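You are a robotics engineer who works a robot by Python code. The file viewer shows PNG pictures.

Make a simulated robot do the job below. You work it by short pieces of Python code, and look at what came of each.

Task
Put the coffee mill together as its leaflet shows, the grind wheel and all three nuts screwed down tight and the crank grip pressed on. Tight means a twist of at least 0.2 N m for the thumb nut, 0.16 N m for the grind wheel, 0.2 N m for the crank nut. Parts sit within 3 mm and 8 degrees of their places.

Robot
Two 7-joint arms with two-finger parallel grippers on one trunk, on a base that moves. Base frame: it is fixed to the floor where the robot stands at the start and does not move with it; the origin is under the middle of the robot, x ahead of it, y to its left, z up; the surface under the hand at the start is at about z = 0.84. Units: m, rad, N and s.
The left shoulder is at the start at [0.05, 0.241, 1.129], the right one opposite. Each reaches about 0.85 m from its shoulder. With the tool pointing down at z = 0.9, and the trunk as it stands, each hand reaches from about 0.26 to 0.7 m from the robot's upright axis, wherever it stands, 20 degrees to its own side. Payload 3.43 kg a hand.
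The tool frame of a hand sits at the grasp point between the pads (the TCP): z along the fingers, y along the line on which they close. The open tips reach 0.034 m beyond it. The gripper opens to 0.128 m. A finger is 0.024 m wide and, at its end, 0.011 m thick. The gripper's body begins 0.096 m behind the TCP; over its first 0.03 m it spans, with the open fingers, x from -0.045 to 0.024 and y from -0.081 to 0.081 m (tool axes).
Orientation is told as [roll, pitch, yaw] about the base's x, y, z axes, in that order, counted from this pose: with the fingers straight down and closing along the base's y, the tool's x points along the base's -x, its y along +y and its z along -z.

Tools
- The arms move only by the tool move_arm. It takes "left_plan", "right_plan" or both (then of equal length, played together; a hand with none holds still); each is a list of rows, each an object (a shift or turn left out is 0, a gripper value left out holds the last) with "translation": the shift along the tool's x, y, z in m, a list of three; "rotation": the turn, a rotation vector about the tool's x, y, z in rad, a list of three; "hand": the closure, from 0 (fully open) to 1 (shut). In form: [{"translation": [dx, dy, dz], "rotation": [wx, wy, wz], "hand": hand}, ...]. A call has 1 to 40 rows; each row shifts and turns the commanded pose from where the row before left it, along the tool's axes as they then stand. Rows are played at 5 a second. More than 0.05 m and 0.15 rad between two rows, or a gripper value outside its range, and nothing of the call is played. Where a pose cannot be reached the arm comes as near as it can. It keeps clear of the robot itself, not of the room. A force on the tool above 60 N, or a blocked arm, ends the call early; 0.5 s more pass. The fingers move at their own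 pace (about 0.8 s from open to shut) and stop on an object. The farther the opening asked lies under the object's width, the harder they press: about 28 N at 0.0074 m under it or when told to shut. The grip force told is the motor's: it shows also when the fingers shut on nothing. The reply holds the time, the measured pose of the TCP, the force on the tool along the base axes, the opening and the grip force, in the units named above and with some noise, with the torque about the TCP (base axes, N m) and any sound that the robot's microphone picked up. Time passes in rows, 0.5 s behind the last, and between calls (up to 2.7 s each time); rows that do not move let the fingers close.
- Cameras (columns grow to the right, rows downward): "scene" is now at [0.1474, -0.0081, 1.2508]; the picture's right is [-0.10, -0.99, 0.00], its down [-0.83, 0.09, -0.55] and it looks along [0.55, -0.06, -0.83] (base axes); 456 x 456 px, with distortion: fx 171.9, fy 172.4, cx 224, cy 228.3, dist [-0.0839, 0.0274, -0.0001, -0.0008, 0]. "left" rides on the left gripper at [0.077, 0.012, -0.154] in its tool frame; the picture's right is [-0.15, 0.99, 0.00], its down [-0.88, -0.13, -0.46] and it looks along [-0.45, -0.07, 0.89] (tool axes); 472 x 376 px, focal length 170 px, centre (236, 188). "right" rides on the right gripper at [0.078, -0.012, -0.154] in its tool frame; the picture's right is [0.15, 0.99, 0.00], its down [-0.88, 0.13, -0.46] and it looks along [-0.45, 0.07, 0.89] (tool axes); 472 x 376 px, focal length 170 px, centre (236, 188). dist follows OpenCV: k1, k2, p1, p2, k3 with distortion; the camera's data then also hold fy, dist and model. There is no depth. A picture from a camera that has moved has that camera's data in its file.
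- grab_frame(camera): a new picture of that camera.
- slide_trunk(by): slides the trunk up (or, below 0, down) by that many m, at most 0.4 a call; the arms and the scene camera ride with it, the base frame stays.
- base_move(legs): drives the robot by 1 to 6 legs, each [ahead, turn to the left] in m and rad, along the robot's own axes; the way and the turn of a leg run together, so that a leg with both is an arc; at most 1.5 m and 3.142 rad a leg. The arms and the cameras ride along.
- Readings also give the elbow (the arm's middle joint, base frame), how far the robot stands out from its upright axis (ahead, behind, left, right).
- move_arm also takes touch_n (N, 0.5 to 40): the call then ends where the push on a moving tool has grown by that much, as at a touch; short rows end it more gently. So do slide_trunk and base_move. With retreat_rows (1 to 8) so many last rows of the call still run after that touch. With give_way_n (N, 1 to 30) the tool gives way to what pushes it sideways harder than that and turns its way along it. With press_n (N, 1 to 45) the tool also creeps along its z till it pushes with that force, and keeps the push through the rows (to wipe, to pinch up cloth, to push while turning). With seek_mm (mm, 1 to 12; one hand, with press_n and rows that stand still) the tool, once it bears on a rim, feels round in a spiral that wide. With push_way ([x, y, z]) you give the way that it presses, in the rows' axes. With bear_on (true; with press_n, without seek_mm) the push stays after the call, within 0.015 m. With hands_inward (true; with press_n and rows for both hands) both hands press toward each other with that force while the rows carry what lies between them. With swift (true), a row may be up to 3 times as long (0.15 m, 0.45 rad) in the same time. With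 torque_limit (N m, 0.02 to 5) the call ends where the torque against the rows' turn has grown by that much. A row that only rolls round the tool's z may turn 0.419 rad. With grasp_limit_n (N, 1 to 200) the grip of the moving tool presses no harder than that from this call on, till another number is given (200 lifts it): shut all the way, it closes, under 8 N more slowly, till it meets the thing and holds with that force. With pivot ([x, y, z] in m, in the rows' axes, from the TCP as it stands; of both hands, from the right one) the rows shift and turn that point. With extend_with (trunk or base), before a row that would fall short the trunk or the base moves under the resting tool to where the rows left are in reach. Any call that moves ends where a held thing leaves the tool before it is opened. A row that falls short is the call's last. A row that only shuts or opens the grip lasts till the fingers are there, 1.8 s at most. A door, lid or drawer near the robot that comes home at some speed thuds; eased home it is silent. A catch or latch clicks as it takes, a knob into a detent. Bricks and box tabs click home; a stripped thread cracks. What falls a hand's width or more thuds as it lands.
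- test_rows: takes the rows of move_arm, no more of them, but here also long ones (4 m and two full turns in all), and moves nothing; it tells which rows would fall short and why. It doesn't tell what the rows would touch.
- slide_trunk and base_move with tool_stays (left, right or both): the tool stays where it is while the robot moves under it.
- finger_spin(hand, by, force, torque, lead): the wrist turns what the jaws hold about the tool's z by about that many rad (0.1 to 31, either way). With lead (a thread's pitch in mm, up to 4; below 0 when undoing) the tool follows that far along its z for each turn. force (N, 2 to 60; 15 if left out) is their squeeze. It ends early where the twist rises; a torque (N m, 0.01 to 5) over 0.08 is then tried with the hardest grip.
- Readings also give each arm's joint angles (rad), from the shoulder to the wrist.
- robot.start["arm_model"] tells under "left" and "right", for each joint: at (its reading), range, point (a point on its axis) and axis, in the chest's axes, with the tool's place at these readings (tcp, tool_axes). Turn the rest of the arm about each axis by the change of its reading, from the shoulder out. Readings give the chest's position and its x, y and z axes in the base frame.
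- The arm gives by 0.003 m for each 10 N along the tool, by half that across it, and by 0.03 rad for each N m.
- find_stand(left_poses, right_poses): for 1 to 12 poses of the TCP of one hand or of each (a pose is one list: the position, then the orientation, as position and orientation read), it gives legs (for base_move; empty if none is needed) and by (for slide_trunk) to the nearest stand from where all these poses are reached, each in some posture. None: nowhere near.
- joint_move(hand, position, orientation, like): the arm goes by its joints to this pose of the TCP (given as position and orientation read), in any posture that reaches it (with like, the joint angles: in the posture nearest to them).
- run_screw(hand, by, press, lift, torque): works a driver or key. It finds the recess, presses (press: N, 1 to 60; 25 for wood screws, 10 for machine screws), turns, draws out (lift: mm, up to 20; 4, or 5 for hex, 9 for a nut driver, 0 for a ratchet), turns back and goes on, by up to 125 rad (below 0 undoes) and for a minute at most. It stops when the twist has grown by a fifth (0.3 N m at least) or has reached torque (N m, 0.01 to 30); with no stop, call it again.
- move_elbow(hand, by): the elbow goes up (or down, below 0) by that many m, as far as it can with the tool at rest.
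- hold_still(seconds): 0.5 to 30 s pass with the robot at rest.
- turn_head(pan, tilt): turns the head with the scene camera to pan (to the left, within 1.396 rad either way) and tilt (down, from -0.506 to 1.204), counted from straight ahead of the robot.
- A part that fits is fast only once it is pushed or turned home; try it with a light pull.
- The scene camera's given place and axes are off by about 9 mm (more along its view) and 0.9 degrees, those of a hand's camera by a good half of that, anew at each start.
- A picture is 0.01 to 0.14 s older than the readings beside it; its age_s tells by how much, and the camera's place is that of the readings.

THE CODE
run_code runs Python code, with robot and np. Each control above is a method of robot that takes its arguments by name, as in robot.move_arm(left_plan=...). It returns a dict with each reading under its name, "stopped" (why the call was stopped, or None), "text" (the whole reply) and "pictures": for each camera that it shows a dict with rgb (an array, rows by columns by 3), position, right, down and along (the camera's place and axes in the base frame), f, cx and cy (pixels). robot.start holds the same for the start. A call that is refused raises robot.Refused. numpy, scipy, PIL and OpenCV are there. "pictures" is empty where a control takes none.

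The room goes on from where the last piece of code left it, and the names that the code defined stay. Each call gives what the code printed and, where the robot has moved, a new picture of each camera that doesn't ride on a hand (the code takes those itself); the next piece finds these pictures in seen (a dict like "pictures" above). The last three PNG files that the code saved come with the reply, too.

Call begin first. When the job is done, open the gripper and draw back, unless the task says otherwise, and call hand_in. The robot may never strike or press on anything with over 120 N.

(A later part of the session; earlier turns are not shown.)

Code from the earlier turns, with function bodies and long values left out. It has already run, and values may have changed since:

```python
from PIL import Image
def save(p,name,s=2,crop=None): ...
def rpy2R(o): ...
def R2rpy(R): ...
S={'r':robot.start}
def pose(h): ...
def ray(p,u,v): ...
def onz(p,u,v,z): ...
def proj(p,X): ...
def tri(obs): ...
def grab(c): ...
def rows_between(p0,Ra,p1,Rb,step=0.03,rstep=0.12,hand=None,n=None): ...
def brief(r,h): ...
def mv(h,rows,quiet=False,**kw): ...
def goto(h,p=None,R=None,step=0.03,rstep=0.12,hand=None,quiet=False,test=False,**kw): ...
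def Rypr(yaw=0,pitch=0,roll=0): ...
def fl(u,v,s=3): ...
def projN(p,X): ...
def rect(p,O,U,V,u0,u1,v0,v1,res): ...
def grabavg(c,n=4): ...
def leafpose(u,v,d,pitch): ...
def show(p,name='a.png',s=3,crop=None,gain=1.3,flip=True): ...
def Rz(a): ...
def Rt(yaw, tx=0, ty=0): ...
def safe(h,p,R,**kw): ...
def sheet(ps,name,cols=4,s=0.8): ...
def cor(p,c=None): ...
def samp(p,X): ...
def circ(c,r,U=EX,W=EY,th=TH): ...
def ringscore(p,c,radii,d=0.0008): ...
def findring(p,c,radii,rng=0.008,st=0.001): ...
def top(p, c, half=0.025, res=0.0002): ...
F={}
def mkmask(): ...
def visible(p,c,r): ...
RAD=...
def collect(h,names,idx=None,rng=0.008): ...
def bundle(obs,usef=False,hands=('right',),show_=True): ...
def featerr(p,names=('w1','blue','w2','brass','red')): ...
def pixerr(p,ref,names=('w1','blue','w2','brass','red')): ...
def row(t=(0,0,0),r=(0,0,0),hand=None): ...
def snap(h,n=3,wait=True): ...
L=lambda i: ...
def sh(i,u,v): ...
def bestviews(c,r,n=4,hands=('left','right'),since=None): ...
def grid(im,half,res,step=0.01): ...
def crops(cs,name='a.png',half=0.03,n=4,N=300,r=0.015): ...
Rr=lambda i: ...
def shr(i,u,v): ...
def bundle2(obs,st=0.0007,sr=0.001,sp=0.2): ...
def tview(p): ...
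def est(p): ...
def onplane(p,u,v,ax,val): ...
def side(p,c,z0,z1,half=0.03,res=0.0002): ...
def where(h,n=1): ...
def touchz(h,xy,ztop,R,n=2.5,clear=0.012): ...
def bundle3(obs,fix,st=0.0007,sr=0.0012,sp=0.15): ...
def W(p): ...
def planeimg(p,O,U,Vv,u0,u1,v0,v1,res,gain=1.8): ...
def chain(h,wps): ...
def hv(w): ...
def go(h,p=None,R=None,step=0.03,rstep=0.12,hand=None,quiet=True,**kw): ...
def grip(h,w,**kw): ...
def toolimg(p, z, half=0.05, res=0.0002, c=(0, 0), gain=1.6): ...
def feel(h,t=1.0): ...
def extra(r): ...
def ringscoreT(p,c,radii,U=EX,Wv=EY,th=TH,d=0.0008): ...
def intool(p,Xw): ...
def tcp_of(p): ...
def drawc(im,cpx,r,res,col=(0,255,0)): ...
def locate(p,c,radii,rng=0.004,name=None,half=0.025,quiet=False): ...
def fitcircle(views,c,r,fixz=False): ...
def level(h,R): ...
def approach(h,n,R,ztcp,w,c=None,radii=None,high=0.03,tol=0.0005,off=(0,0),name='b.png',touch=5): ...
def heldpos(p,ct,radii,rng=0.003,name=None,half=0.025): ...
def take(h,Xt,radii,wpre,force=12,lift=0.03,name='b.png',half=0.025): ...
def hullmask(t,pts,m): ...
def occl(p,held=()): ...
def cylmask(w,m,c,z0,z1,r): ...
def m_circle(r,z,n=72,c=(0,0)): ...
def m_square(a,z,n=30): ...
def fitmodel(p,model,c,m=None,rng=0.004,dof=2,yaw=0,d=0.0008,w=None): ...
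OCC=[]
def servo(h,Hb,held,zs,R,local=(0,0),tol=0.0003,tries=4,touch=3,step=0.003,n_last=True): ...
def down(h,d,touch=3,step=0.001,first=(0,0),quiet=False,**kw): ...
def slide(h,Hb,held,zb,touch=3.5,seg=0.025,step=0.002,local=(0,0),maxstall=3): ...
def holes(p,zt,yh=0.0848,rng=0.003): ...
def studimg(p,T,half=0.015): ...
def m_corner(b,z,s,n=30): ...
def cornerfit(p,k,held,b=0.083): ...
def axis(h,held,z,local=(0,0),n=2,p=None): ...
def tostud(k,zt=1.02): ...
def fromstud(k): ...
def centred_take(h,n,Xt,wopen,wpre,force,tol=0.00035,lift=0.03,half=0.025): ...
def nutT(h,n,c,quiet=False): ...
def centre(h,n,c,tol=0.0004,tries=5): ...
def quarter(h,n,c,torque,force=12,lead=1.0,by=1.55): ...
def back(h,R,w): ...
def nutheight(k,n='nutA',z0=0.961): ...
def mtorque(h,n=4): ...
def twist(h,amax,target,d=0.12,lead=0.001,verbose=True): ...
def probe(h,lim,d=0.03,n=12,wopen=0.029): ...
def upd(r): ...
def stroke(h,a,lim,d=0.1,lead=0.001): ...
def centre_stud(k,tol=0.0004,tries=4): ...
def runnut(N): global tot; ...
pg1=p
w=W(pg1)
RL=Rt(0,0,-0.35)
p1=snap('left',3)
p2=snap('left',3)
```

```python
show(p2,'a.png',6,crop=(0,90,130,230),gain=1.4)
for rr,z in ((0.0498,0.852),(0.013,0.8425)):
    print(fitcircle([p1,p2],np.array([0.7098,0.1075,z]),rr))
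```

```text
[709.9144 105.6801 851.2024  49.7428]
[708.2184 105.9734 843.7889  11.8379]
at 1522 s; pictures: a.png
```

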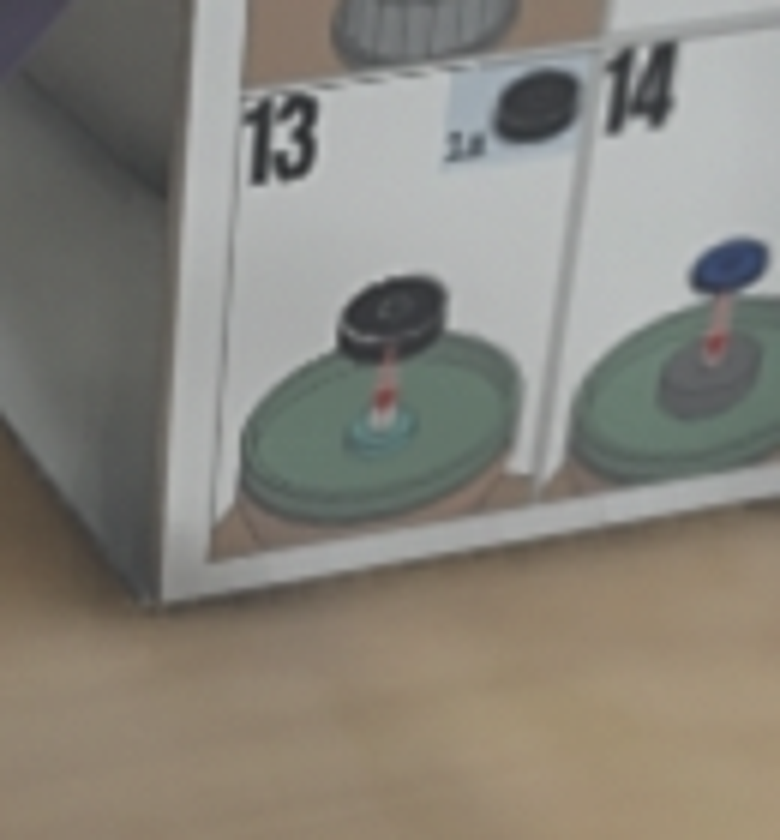

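```python
for rr,z in ((0.0498,0.852),(0.013,0.8425)):
    print(fitcircle([W(p1),W(p2)],np.array([0.7098,0.1075,z]),rr))
RL=Rt(0,0,-0.32)
def lidpos(p,c):
    X,sc=findring(W(p),np.array(c,float),[0.0498],rng=0.004); return X,sc
c=np.array([0.7098,0.1075,0.852])
for ze in (0.865,0.853):
    tgt=np.array([c[0]+0.002,c[1],ze])-0.034*RL[:,2]
    r=go('left',tgt,RL,step=0.005,touch_n=4)
    p=snap('left',2); c,sc=lidpos(p,c); t,Ra=tcp_of(p); print('lid',c,sc,'tip',t+0.034*Ra[:,2])
show(p,'b.png',3,crop=(86,30,386,290),gain=1.6)
print(S['r']['left_joint angles'])
```

```text
[709.4241 108.0385 851.8803  49.9011]
[709.2485 108.1242 842.3949  12.0459]
lid [0.7095 0.1074 0.852 ] 0.9497877449982072 tip [0.7125 0.1063 0.8649]
lid [0.7105 0.109  0.852 ] 0.9046383793495829 tip [0.712  0.1092 0.8551]
[1.62, 0.079, -1.824, 0.641, -1.515, 1.189, -2.557]
at 1525 s; pictures: scene, b.png
```

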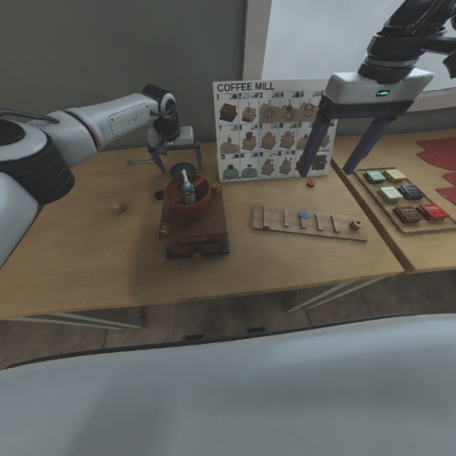

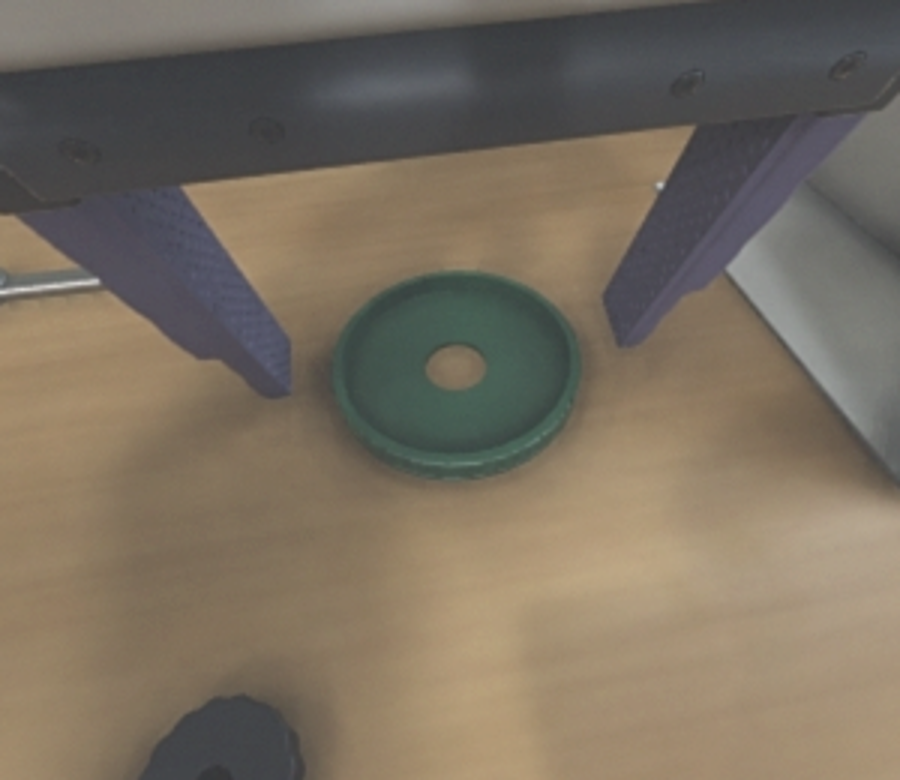

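```python
def mw(h,d,k=1,quiet=True,**kw):
    _,Ra=where(h); e=Ra.T@np.array(d,float)
    return mv(h,[row(e/k)]*k,quiet=quiet,**kw)
grip('left',0.115,quiet=True)
r=mw('left',[0.0005,0,-0.013],13,touch_n=3,quiet=False)
t,Ra=where('left'); print('tip',t+0.034*Ra[:,2])
if r['stopped']: mw('left',[0,0,0.0015])
p=snap('left',2); c,sc=lidpos(p,c); t,Ra=tcp_of(p); print('lid',c,sc,'tip',t+0.034*Ra[:,2],S['r']['left_contact_force'])
show(p,'b.png',3,crop=(86,30,386,290),gain=1.6)
```

```text
left t 1529.3 p [0.7007, 0.1094, 0.8768] o [0.0, -0.312, 0.0] F [0.2, 0.4, 0.0] T [0.02, -0.01, 0.01] w 0.1145 g 0.0 stop stopped in row 13 (left hand): the force on the tool changed by as much as was asked; the commanded pose now lies on the row's line, as far along as the tool got
   > left joints allow a turn about the tool's z of: [0.349, -5.585]
   > stopped in row 13 (left hand): the force on the tool changed by as much as was asked; the commanded pose now lies on the row's line, as far along as the tool got
tip [0.7119 0.1088 0.8445]
lid [0.7093 0.1082 0.852 ] 0.9089192765106179 tip [0.7121 0.1082 0.8447] [0.0, -0.2, 0.3]
at 1530 s; pictures: scene, b.png
```

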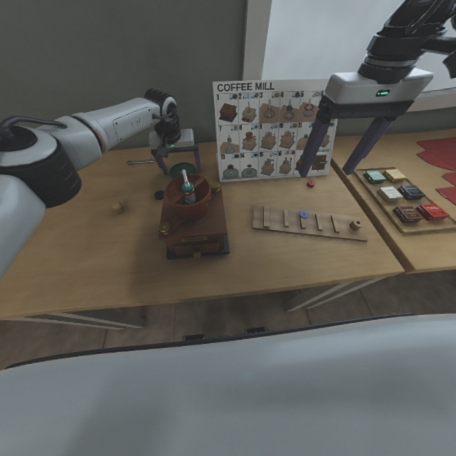

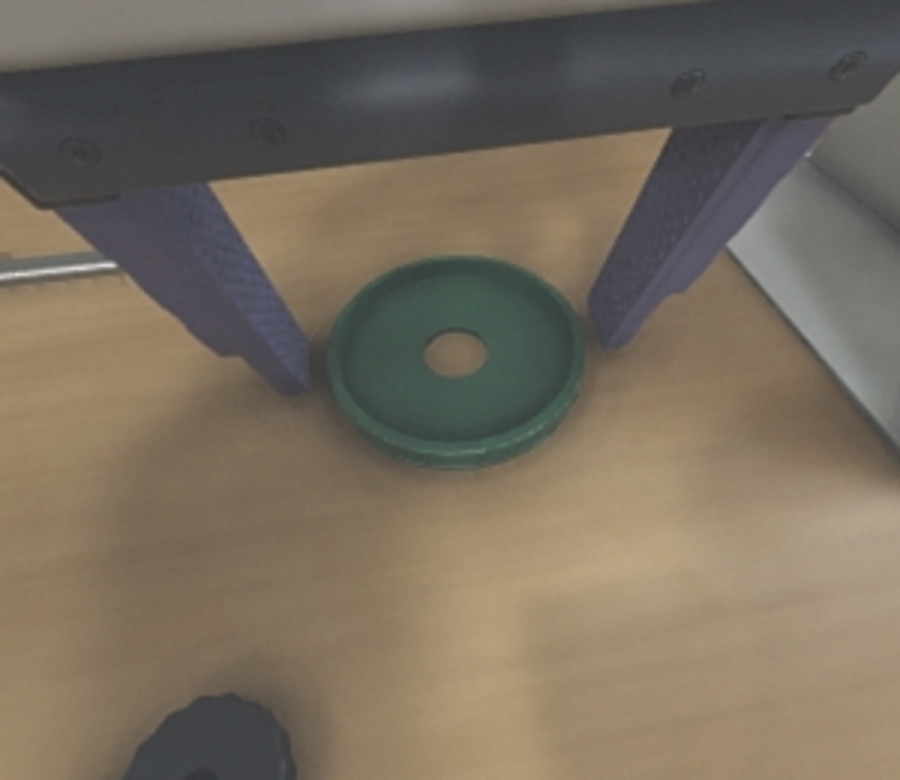

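```python
grip('left',0.107,quiet=True)
r=grip('left',0.0,grasp_limit_n=15)
p=snap('left',3); c,sc=lidpos(p,c); t,Ra=tcp_of(p); print('lid',c,sc,'tip',t+0.034*Ra[:,2])
LT=intool(p,c); LN=Ra.T@np.array([0,0,1.0]); print(LT*1000,LN)
pL0=p
mw('left',[-0.002,0,0.008],4); mw('left',[-0.02,0.005,0.04],5)
p=snap('left',3); t,Ra=tcp_of(p); c2,sc=lidpos(p,t+Ra@LT); print('held',intool(p,c2)*1000,sc,S['r']['left_width'],mtorque('left',2))
show(p,'b.png',3,crop=(86,30,386,290),gain=1.6); show(pL0,'a.png',3,crop=(86,30,386,290),gain=1.6)
```

```text
left t 1532.0 p [0.703, 0.1103, 0.8774] o [-0.002, -0.312, -0.002] F [0.4, -0.2, 0.0] T [0.05, 0.02, 0.0] w 0.0993 g 13.7 stop None
   > left joints allow a turn about the tool's z of: [0.349, -5.585]
lid [0.7106 0.1099 0.852 ] 0.9362936080162245 tip [0.7134 0.1096 0.8449]
[ 0.4436  0.3581 26.3667] [-0.309  -0.0029 -0.9511]
held [ 0.4062  0.5067 26.3786] 0.9804388835427627 0.0992 (array([-0.21 , -0.17 , -0.805]), array([ 0.01,  0.  , -0.03]))
at 1537 s; pictures: scene, b.png, a.png
```

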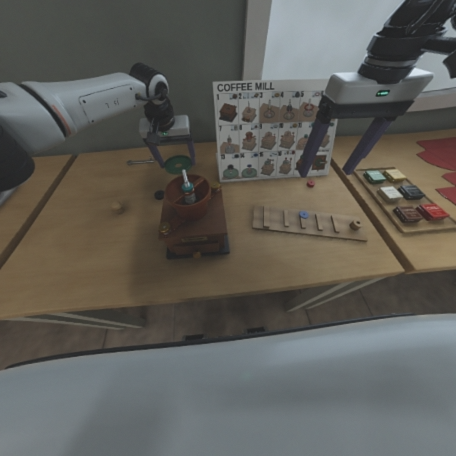

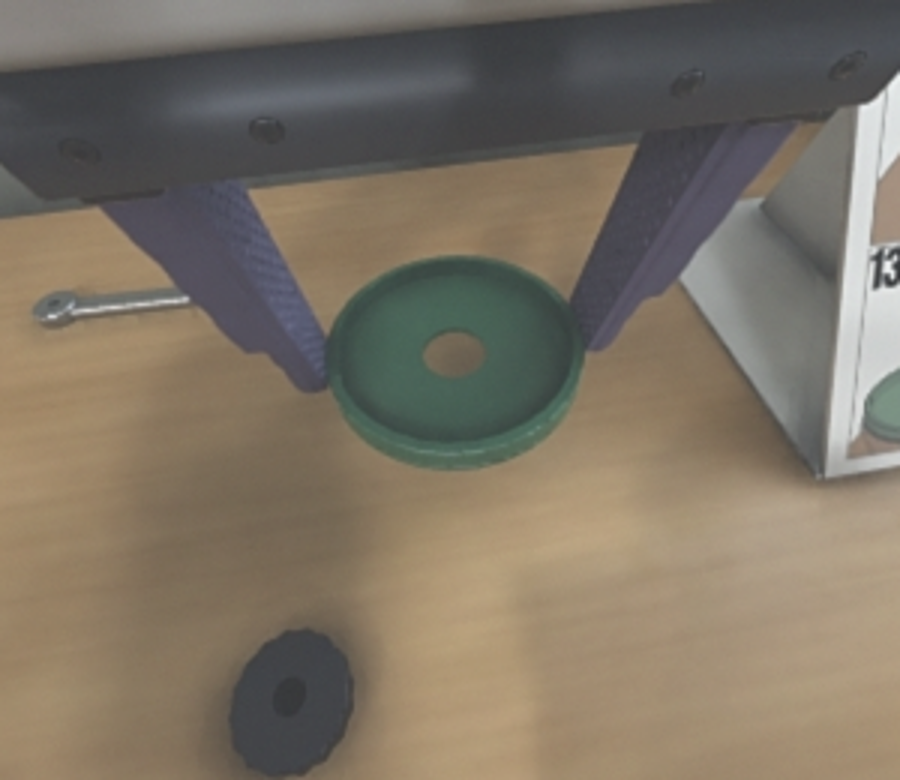

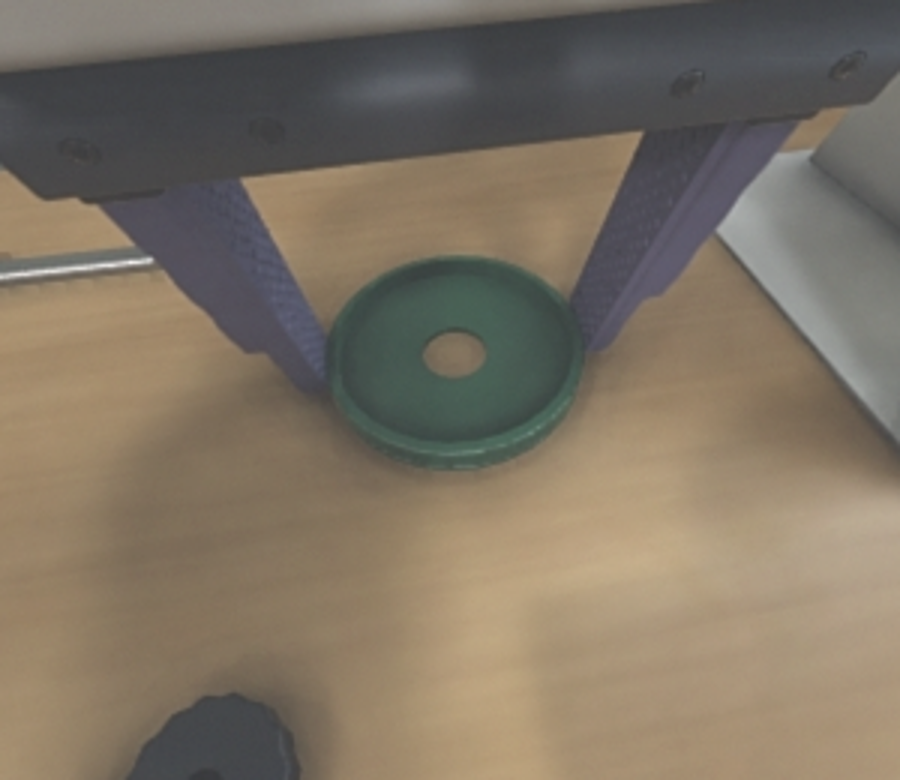

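```python
Hb=LT-0.012*LN; RL=Rt(0,0,-0.3141); print(Hb*1000, RL@LN)
def tcpfor(X,R,Hb): return np.array(X,float)-R@Hb
wps=[(tcpfor([0.64,0.16,0.97],RL,Hb),RL),(tcpfor([0.56,0.14,1.085],RL,Hb),RL),(tcpfor([0.431,0.053,1.085],RL,Hb),RL)]
txt=robot.test_rows(left_plan=chain('left',wps+[(tcpfor([0.431,0.053,1.009],RL,Hb),RL)]))['text']; print(txt)
if 'every row' in txt:
    for a,b in wps: go('left',a,b,step=0.02)
    p=snap('left',3); t,Ra=tcp_of(p); c2,sc=lidpos(p,t+Ra@LT); print('held',intool(p,c2)*1000,sc,c2)
    show(p,'b.png',3,crop=(86,30,386,330),gain=1.4)
```

```text
[ 4.1513  0.3928 37.7795] [ 0.     -0.0029  1.    ]
every row is in reach
held [ 0.326   0.6224 26.4049] 1.1323679557110629 [0.4317 0.0533 1.095 ]
at 1543 s; pictures: scene, b.png
```

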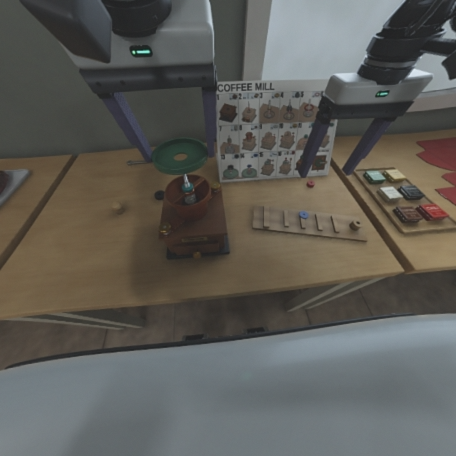

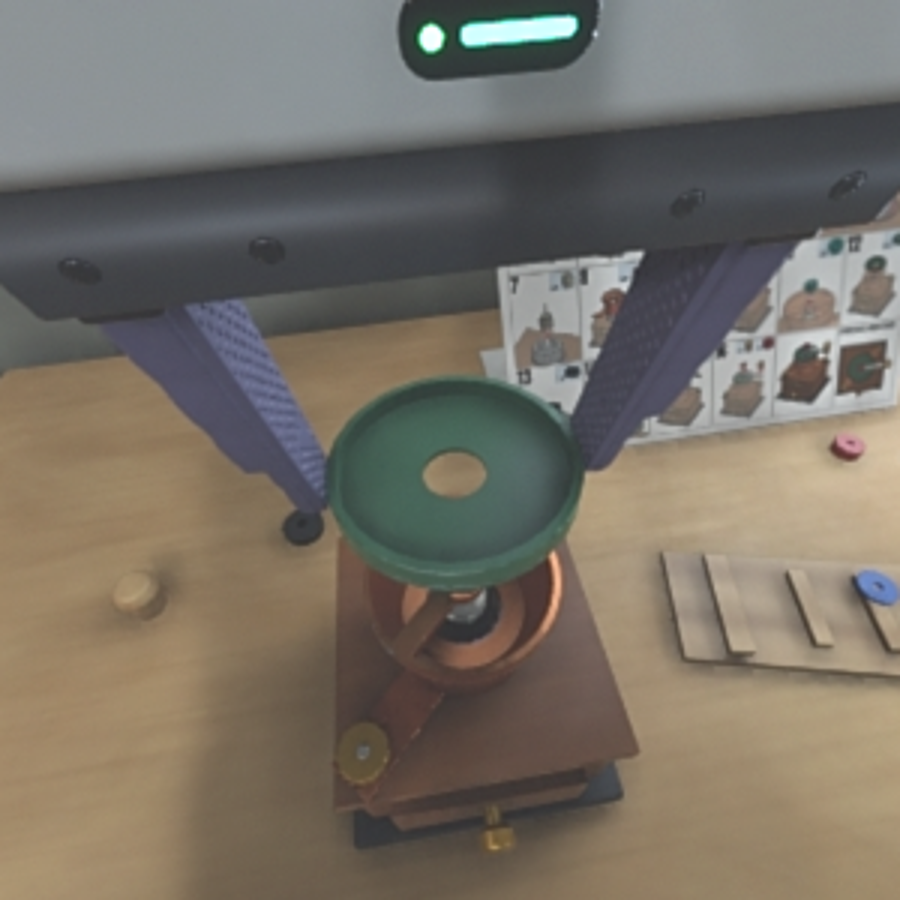

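```python
heldL=[(Hb[0],Hb[1],0.012,0.054,0.052)]
def wservo(h,Hb,held,zs,tol=0.0004,tries=3,touch=3):
    for i,z in enumerate(list(zs)+[zs[-1]]*tries):
        T,p,info=axis(h,held,z); t,Ra=tcp_of(p); e=Ra@(T-Hb)
        print('  z %.4f'%(t+Ra@Hb)[2],'err(world)',np.round(e*1000,2),'box',np.round(info[0][:2]*1000,1),'%.4f'%info[1],'sc %.1f'%info[2],info[3])
        if i>=len(zs) and np.abs(e[:2]).max()<tol: break
        if i==len(zs)+tries-1: break
        if i>=len(zs): e[2]=0; e*=0.8
        k=max(1,int(np.ceil(np.linalg.norm(e)/0.003)))
        r=mw(h,e,k,touch_n=touch)
        if r['stopped']: return p,False
    return p,True
p,ok=wservo('left',Hb,heldL,[1.05,1.03,1.021])
show(p,'b.png',4,crop=(136,80,336,280),gain=1.4)
im=np.clip(top(W(p),[0.431,0.053,1.0155],0.03,0.0001)*1.5,0,255).astype(np.uint8).copy(); drawc(im,(300,300),0.0117,0.0001); Image.fromarray(im).save('a.png')
t,Ra=tcp_of(p); c2,sc=lidpos(p,t+Ra@LT); print('held',intool(p,c2)*1000,sc,c2)
```

```text
z 1.0830 err(world) [ -2.9    0.51 -33.02] box [428.7  53.6] 0.0002 sc 4.9 64
  z 1.0519 err(world) [ -0.71   0.89 -21.91] box [429.4  52.9] 0.0002 sc 5.1 61
  z 1.0309 err(world) [-1.01  0.76 -9.87] box [429.3  53.1] -0.0004 sc 5.0 58
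  z 1.0208 err(world) [-0.11  0.    0.16] box [427.9  53.1] 0.0012 sc 5.0 56
held [ 0.1213  0.4025 26.4699] 1.0214159972205439 [0.4285 0.0531 1.0328]
at 1551 s; pictures: scene, b.png, a.png
```

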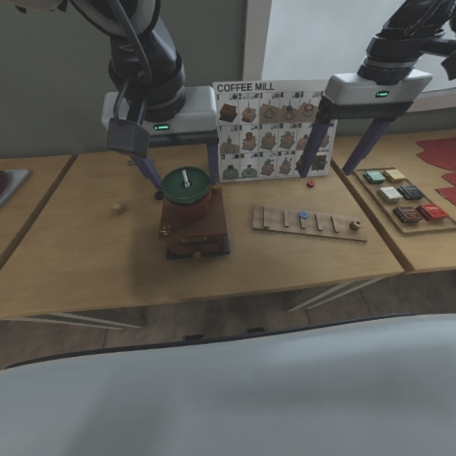

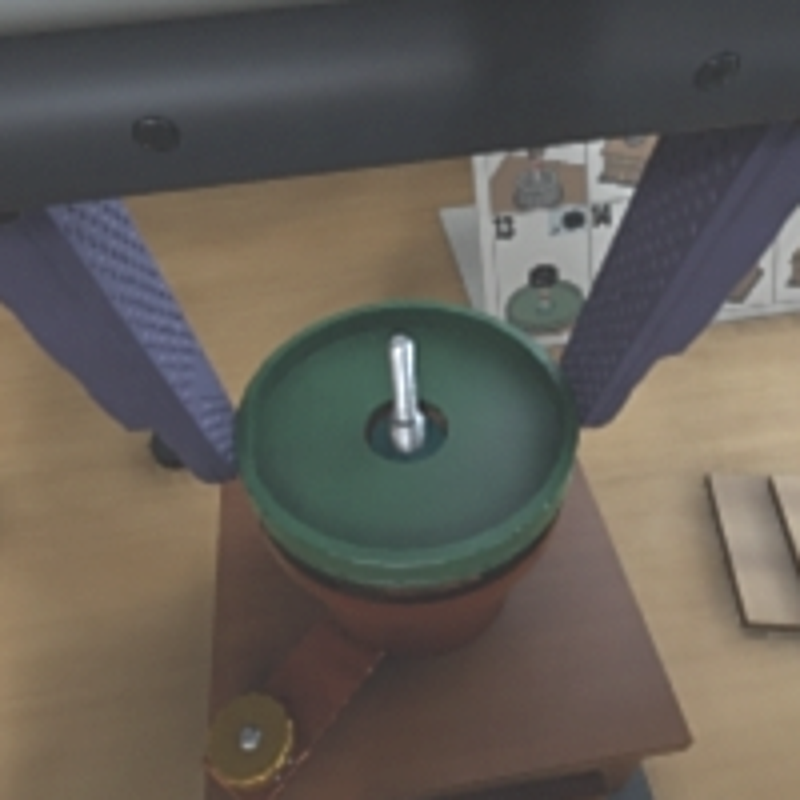

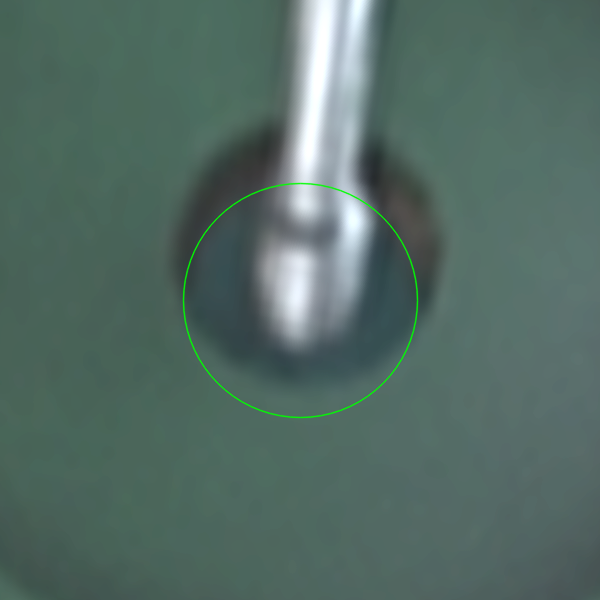

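```python
def lidcheck():
    p=snap('left',3); t,Ra=tcp_of(p); c2,sc=lidpos(p,t+Ra@LT); print('held',intool(p,c2)*1000,'lid world',c2,'bottom z %.4f'%(t+Ra@Hb)[2])
    im=np.clip(top(W(p),[c2[0],c2[1],1.0155],0.03,0.0001)*1.6,0,255).astype(np.uint8).copy(); drawc(im,(300,300),0.0117,0.0001); drawc(im,(300,300),0.005,0.0001); Image.fromarray(im).save('a.png')
    show(p,'b.png',4,crop=(136,80,336,280),gain=1.4); return p
mw('left',[0.0025,-0.0003,-0.003],3,touch_n=3)
p=lidcheck()
```

```text
held [ 0.2306  0.5929 26.4355] lid world [0.4299 0.0534 1.0294] bottom z 1.0174
at 1552 s; pictures: scene, a.png, b.png
```

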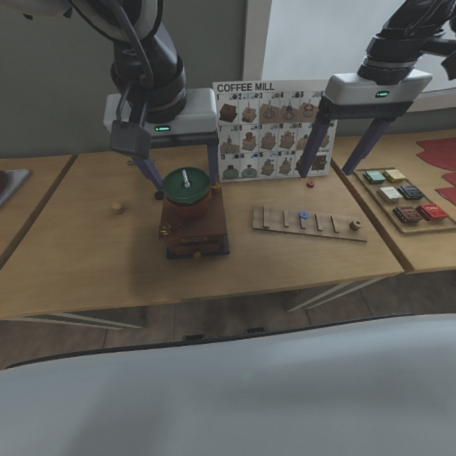

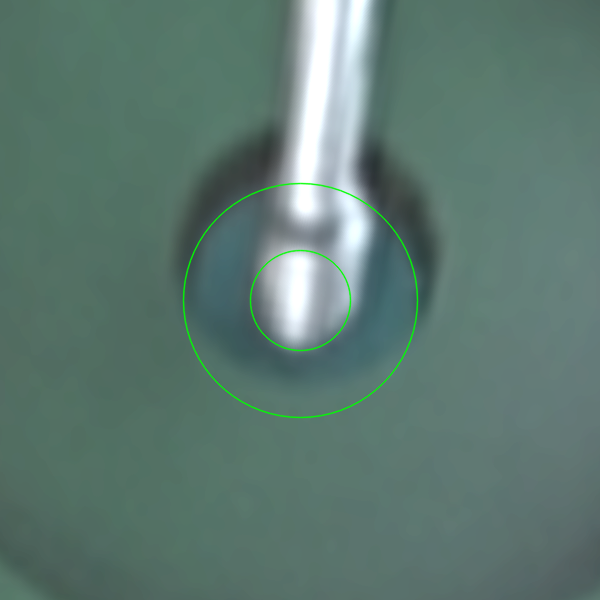

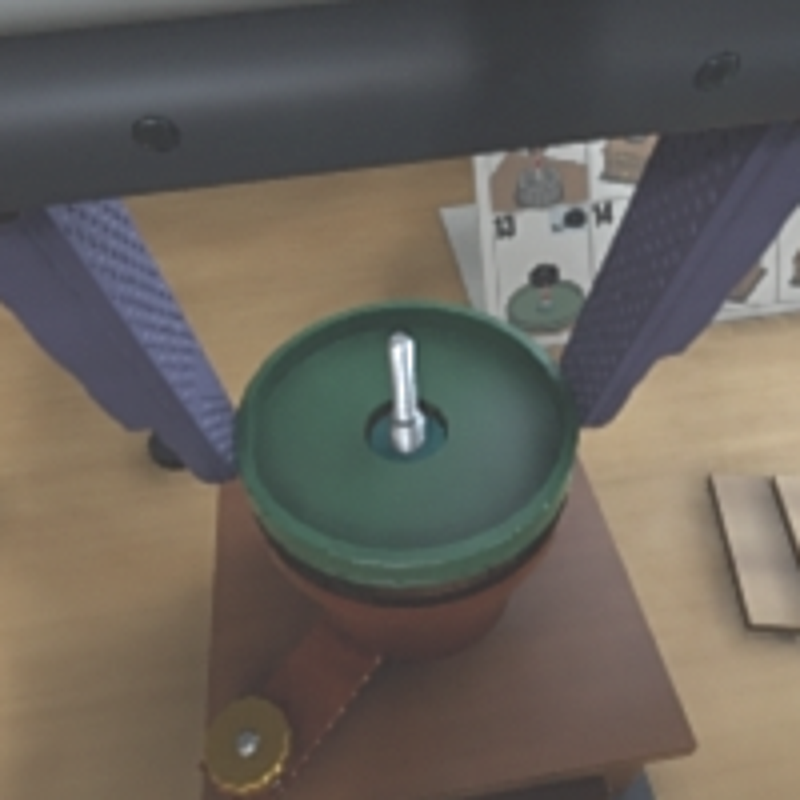

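```python
r=mw('left',[0.0,-0.0003,-0.011],14,touch_n=3,quiet=False)
p=lidcheck(); print(mtorque('left',2))
```

```text
left t 1555.6 p [0.4242, 0.0538, 1.045] o [0.001, -0.308, 0.0] F [-0.3, 0.2, -1.1] T [-0.03, 0.0, -0.03] w 0.0992 g 13.2 stop None
   > left joints allow a turn about the tool's z of: [1.222, -5.236]
held [ 4.4854  1.8673 25.0748] lid world [0.4273 0.0547 1.0193] bottom z 1.0073
(array([-0.09 ,  0.195, -0.88 ]), array([0.   , 0.025, 0.01 ]))
at 1557 s; pictures: scene, a.png, b.png
```

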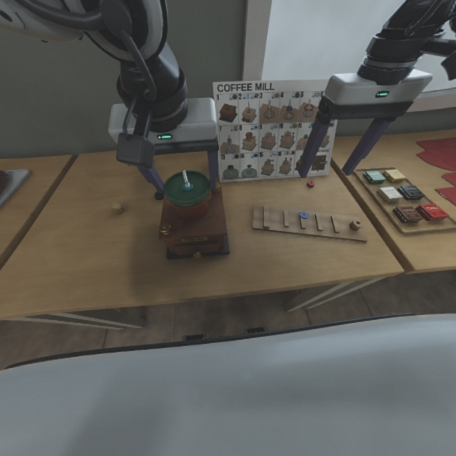

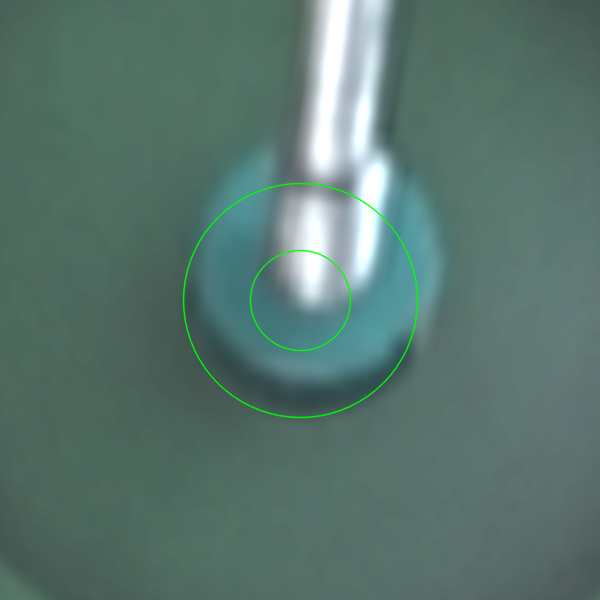

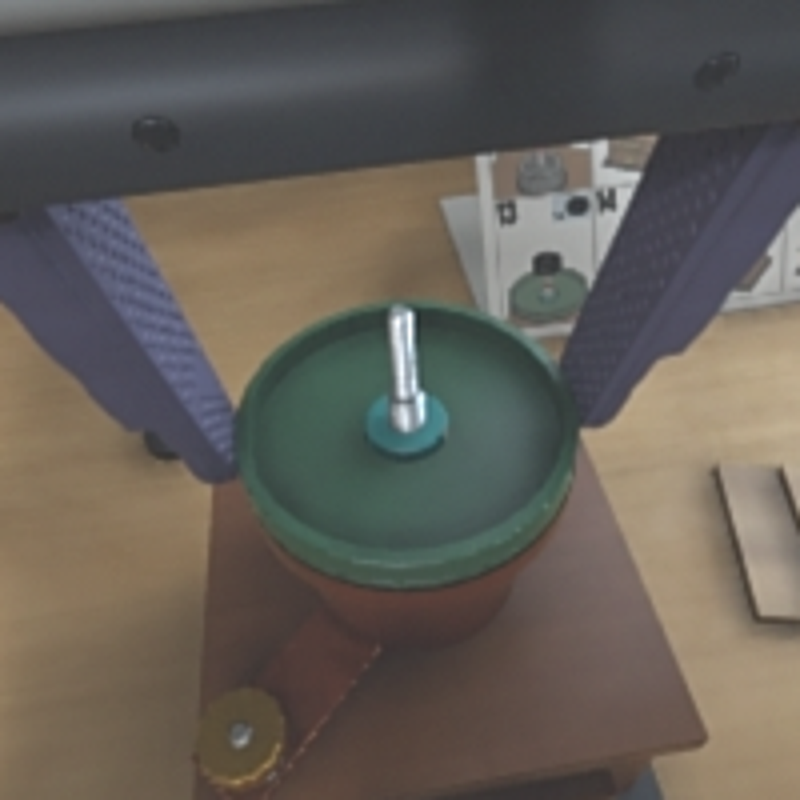

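```python
r=mw('left',[0.0,0.0,-0.004],8,touch_n=3,quiet=False)
t,Ra=where('left'); print('bottom',t+Ra@Hb, mtorque('left',2))
p=snap('left',3); show(p,'b.png',4,crop=(136,80,336,280),gain=1.4)
```

```text
left t 1558.8 p [0.4243, 0.0538, 1.0445] o [0.001, -0.311, -0.001] F [-0.2, -0.5, 0.6] T [-0.03, 0.0, 0.08] w 0.0992 g 14.2 stop stopped in row 6 (left hand): the force on the tool changed by as much as was asked; the commanded pose now lies on the row's line, as far along as the tool got
   > left joints allow a turn about the tool's z of: [1.222, -5.236]
   > stopped in row 6 (left hand): the force on the tool changed by as much as was asked; the commanded pose now lies on the row's line, as far along as the tool got
bottom [0.4316 0.0531 1.0072] (array([0.13 , 0.085, 0.515]), array([-0.015, -0.015, -0.02 ]))
at 1560 s; pictures: scene, b.png
```

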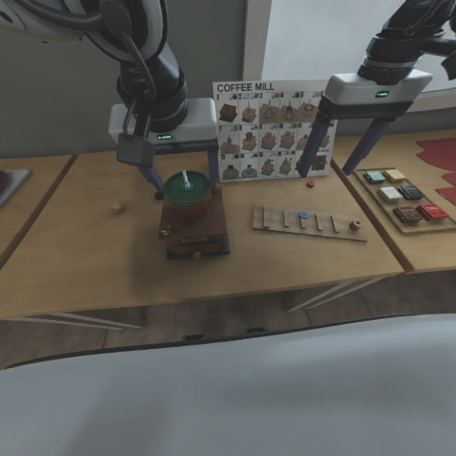

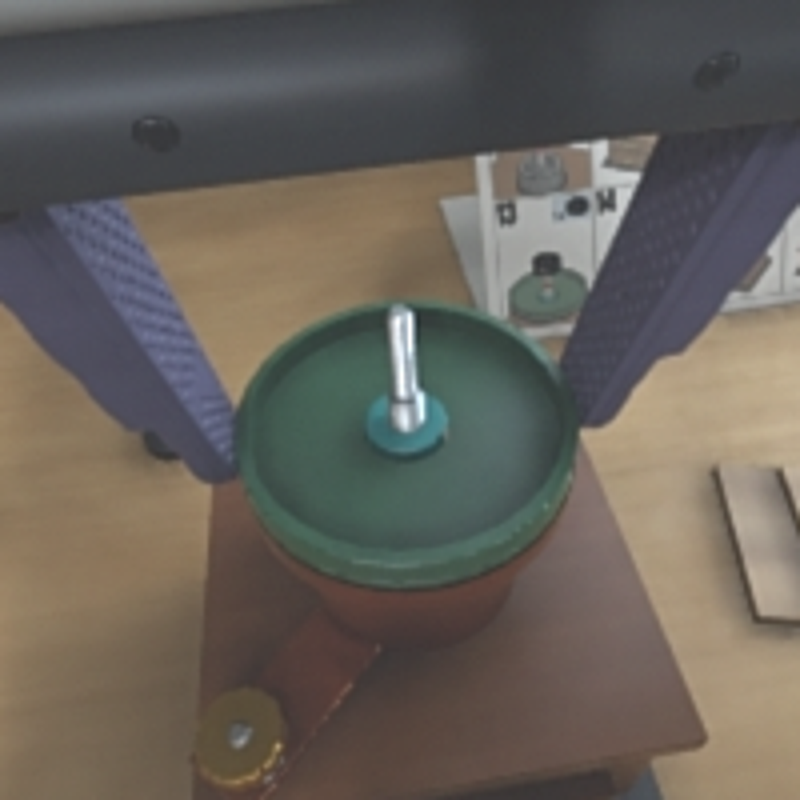

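```python
mv('left',[row(hand=hv(0.106)),row(hand=hv(0.115)),row(hand=0.0),row(),row()],quiet=True)
mw('left',[0,0,0.075],6)
p=snap('left',3); show(p,'a.png',4,crop=(136,40,336,240),gain=1.4)
go('left',[0.46,0.17,1.13],Rt(0.2,0,-0.1))
go('left',[0.56,0.20,1.0],Rt(0.3),hand=hv(0.06))
go('left',[0.585,0.1825,0.93],Rt(0.3))
p=snap('left',3); show(p,'b.png',4,crop=(136,60,336,260),gain=1.7); pw1=p
print(S['r']['left_joint angles'], extra(S['r']))
```

```text
[1.766, 0.424, -1.819, 1.115, -1.339, 1.504, -2.182] []
at 1570 s; pictures: scene, a.png, b.png
```

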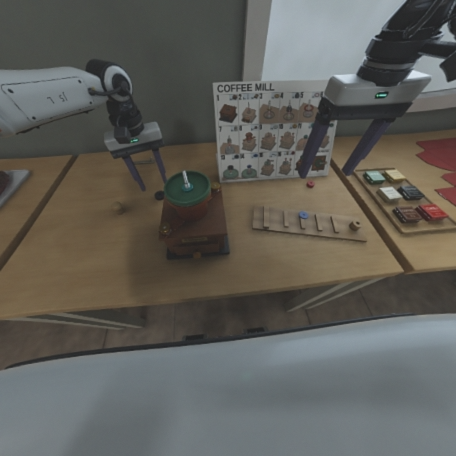

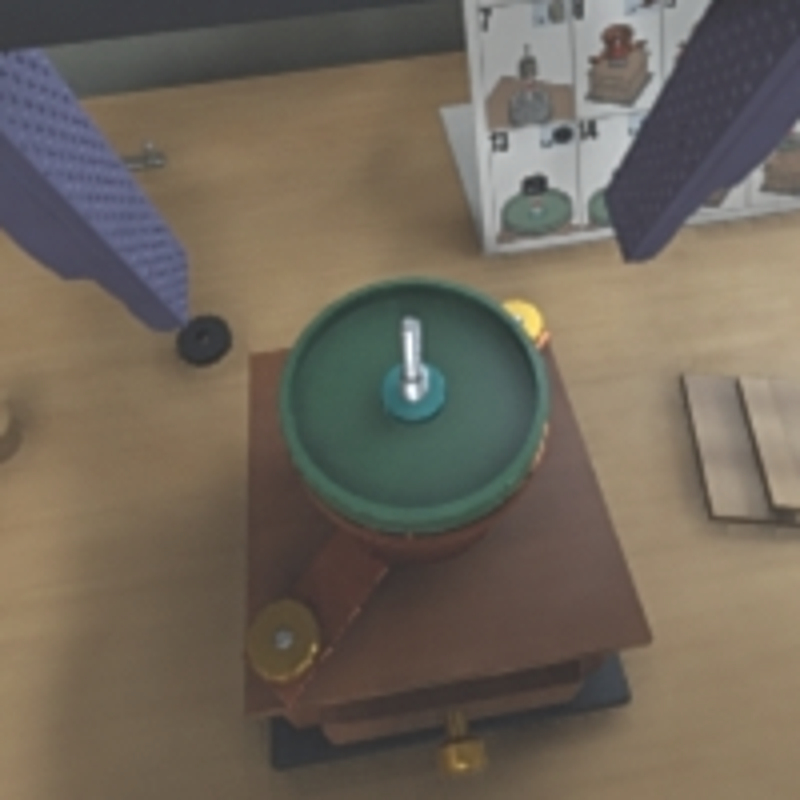

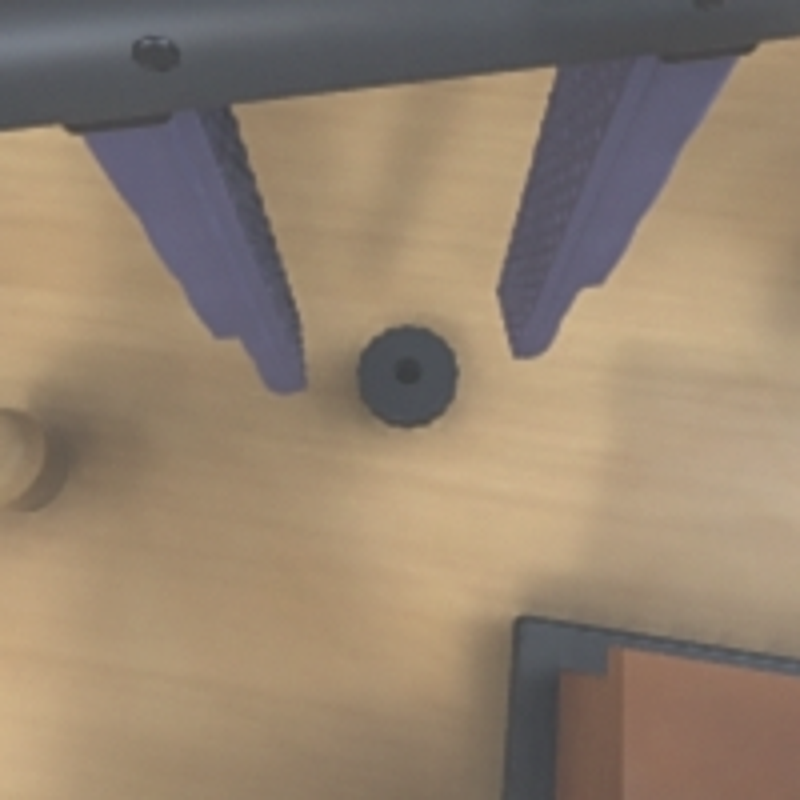

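```python
p,X,Xt=approach('left','wheel',Rt(0.3),0.8765,0.055,high=0.025)
print(fitcircle([W(pw1),W(p)],X,0.0185),fitcircle([W(pw1),W(p)],X,0.005))
F['wheel']=X
show(p,'a.png',4,crop=(136,60,336,260),gain=1.7)
```

```text
at z 0.9015 part in tool [-0.35  0.95 50.03] step [-0.2  0.8 13. ]
  at z 0.8881 part in tool [-0.19  1.12 36.64] step [-0.1  1.3  8.6]
  at z 0.8802 part in tool [-0.87 -0.84 28.71] step [-1.1 -0.8  3.7]
  at z 0.8768 part in tool [ 0.54  0.61 25.29] step [0.6 0.6 0.3]
  at z 0.8757 part in tool [ 1.08 -0.41 24.19] step [ 1.2 -0.5 -0.8]
world [0.5892 0.1822 0.8515] tool(mm) [-0.23  0.27 25.15] score 0.73
tcp [0.5891 0.1818 0.8766]
[589.2293 182.4767 851.8991  18.8873] [591.1147 182.5124 851.194    4.8605]
at 1578 s; pictures: scene, b.png, a.png
```

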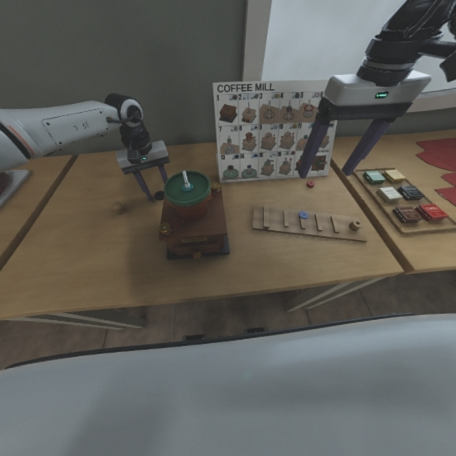

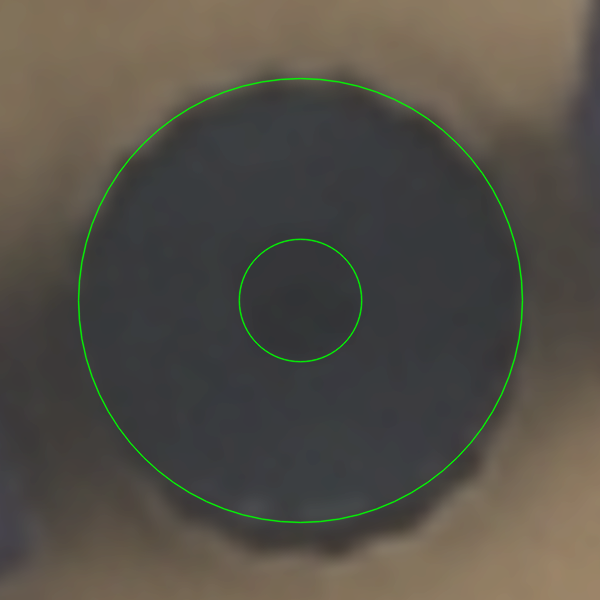

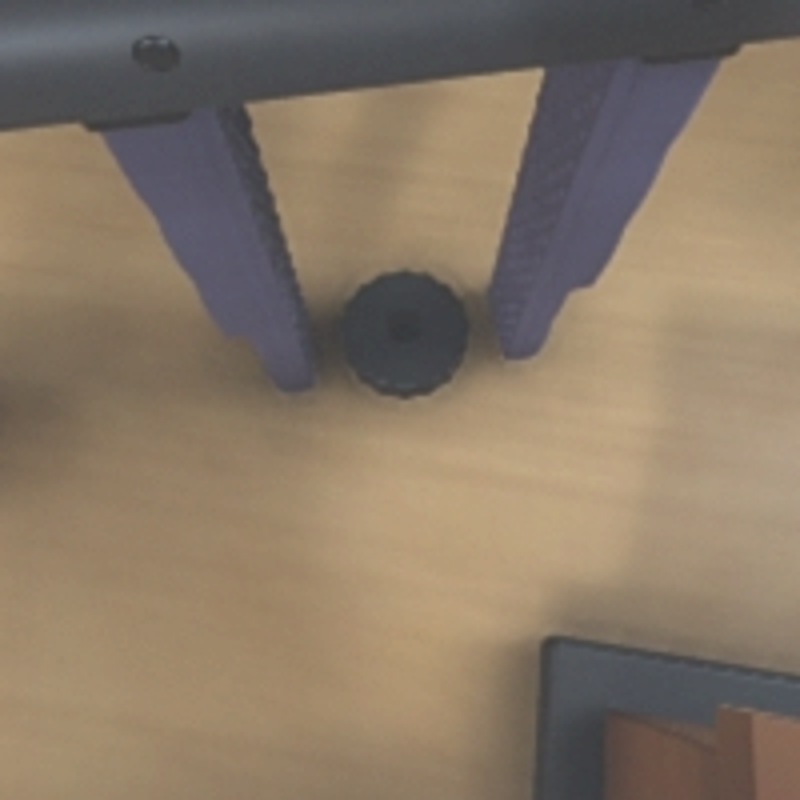

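```python
mv('left',[row([-0.0017,0.0002,0])],quiet=True)
p=snap('left',3); X,Xt=locate(p,F['wheel'],RAD['wheel'])
p,H=take('left',Xt,RAD['wheel'],0.044,15,lift=0.04,half=0.025)
show(p,'a.png',4,crop=(136,60,336,260),gain=1.7)
Xt_w=Xt.copy()
```

```text
world [0.5889 0.1824 0.8515] tool(mm) [ 1.15 -0.28 24.68] score 0.74
left t 1580.4 p [0.59, 0.1832, 0.8758] o [0.002, 0.002, 0.3] F [0.5, -1.0, 0.6] T [0.02, 0.04, -0.02] w 0.0349 g 12.8 stop None
   > left joints allow a turn about the tool's z of: [0.698, -5.411]
held at (tool mm) [ 1.17  0.49 24.68] score 0.74
held at (tool mm) [ 1.45  0.55 24.68] score 1.05
width 0.0349 force 12.9 [0.8, -0.4, 0.1]
at 1583 s; pictures: scene, b.png, a.png
```

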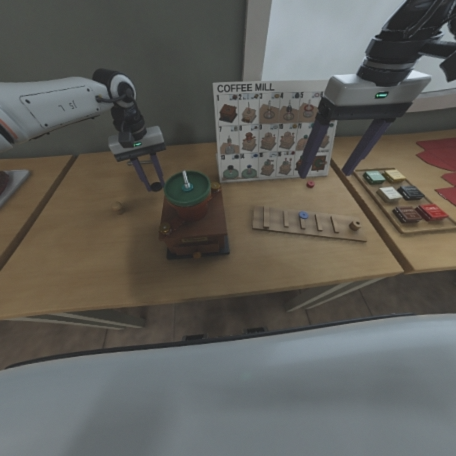

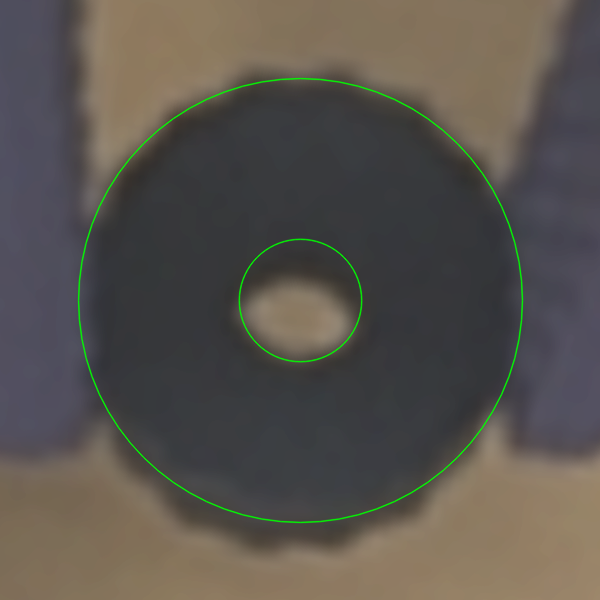

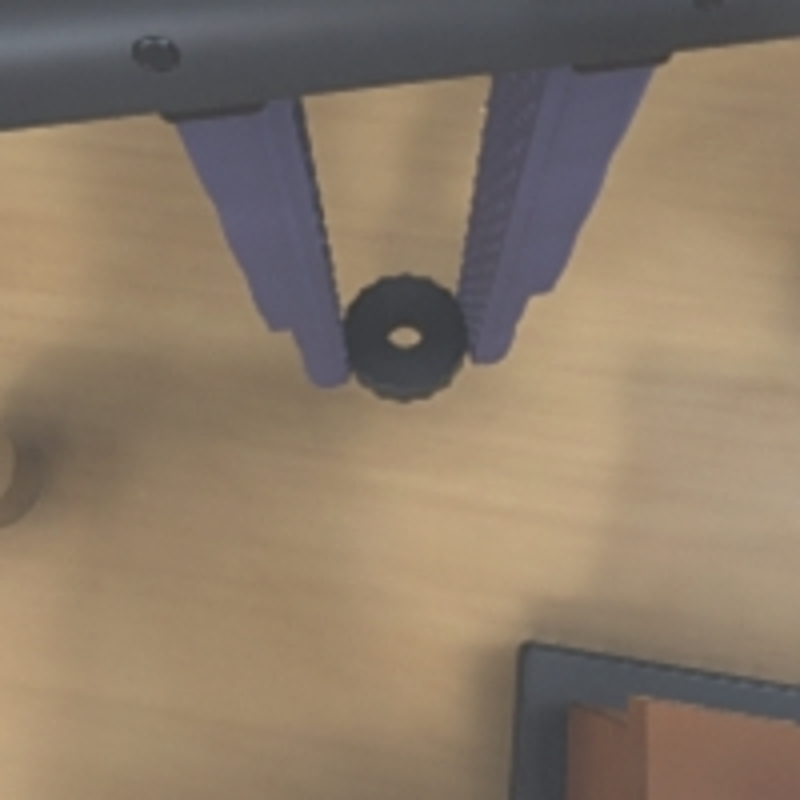

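```python
OCC.append((0,0,1.007,1.021,0.051))
Hb=np.array([0.0,0.0004,0.0362]); held=[(Hb[0],Hb[1],0.025,0.0365,0.0195)]
RW=Rt(0.0)
go('left',[0.56,0.19,1.0],Rt(0.3)); go('left',[0.51,0.15,1.12],Rt(0.2)); go('left',[0.431,0.053,1.12],RW)
p,ok=servo('left',Hb,held,[1.068,1.062],RW)
show(p,'a.png',3,crop=(116,40,356,300))
```

```text
z 1.0827 err [-0.9  -1.89 14.67] box [431.4  53. ] 0.0034 sc 4.5 62
  z 1.0677 err [-0.29 -0.55  5.74] box [431.7  53. ] 0.0013 sc 4.7 65
  z 1.0622 err [-0.17 -0.36  0.17] box [430.4  52.6] -0.0014 sc 4.6 64
  z 1.0628 err [-0.08  0.5   0.83] box [430.3  52.6] 0.0034 sc 4.6 64
  z 1.0628 err [-0.17  0.59  0.83] box [430.4  52.7] 0.0042 sc 4.6 64
  z 1.0607 err [ 0.31 -0.3  -1.3 ] box [430.7  53. ] -0.0002 sc 4.7 63
at 1594 s; pictures: scene, a.png
```

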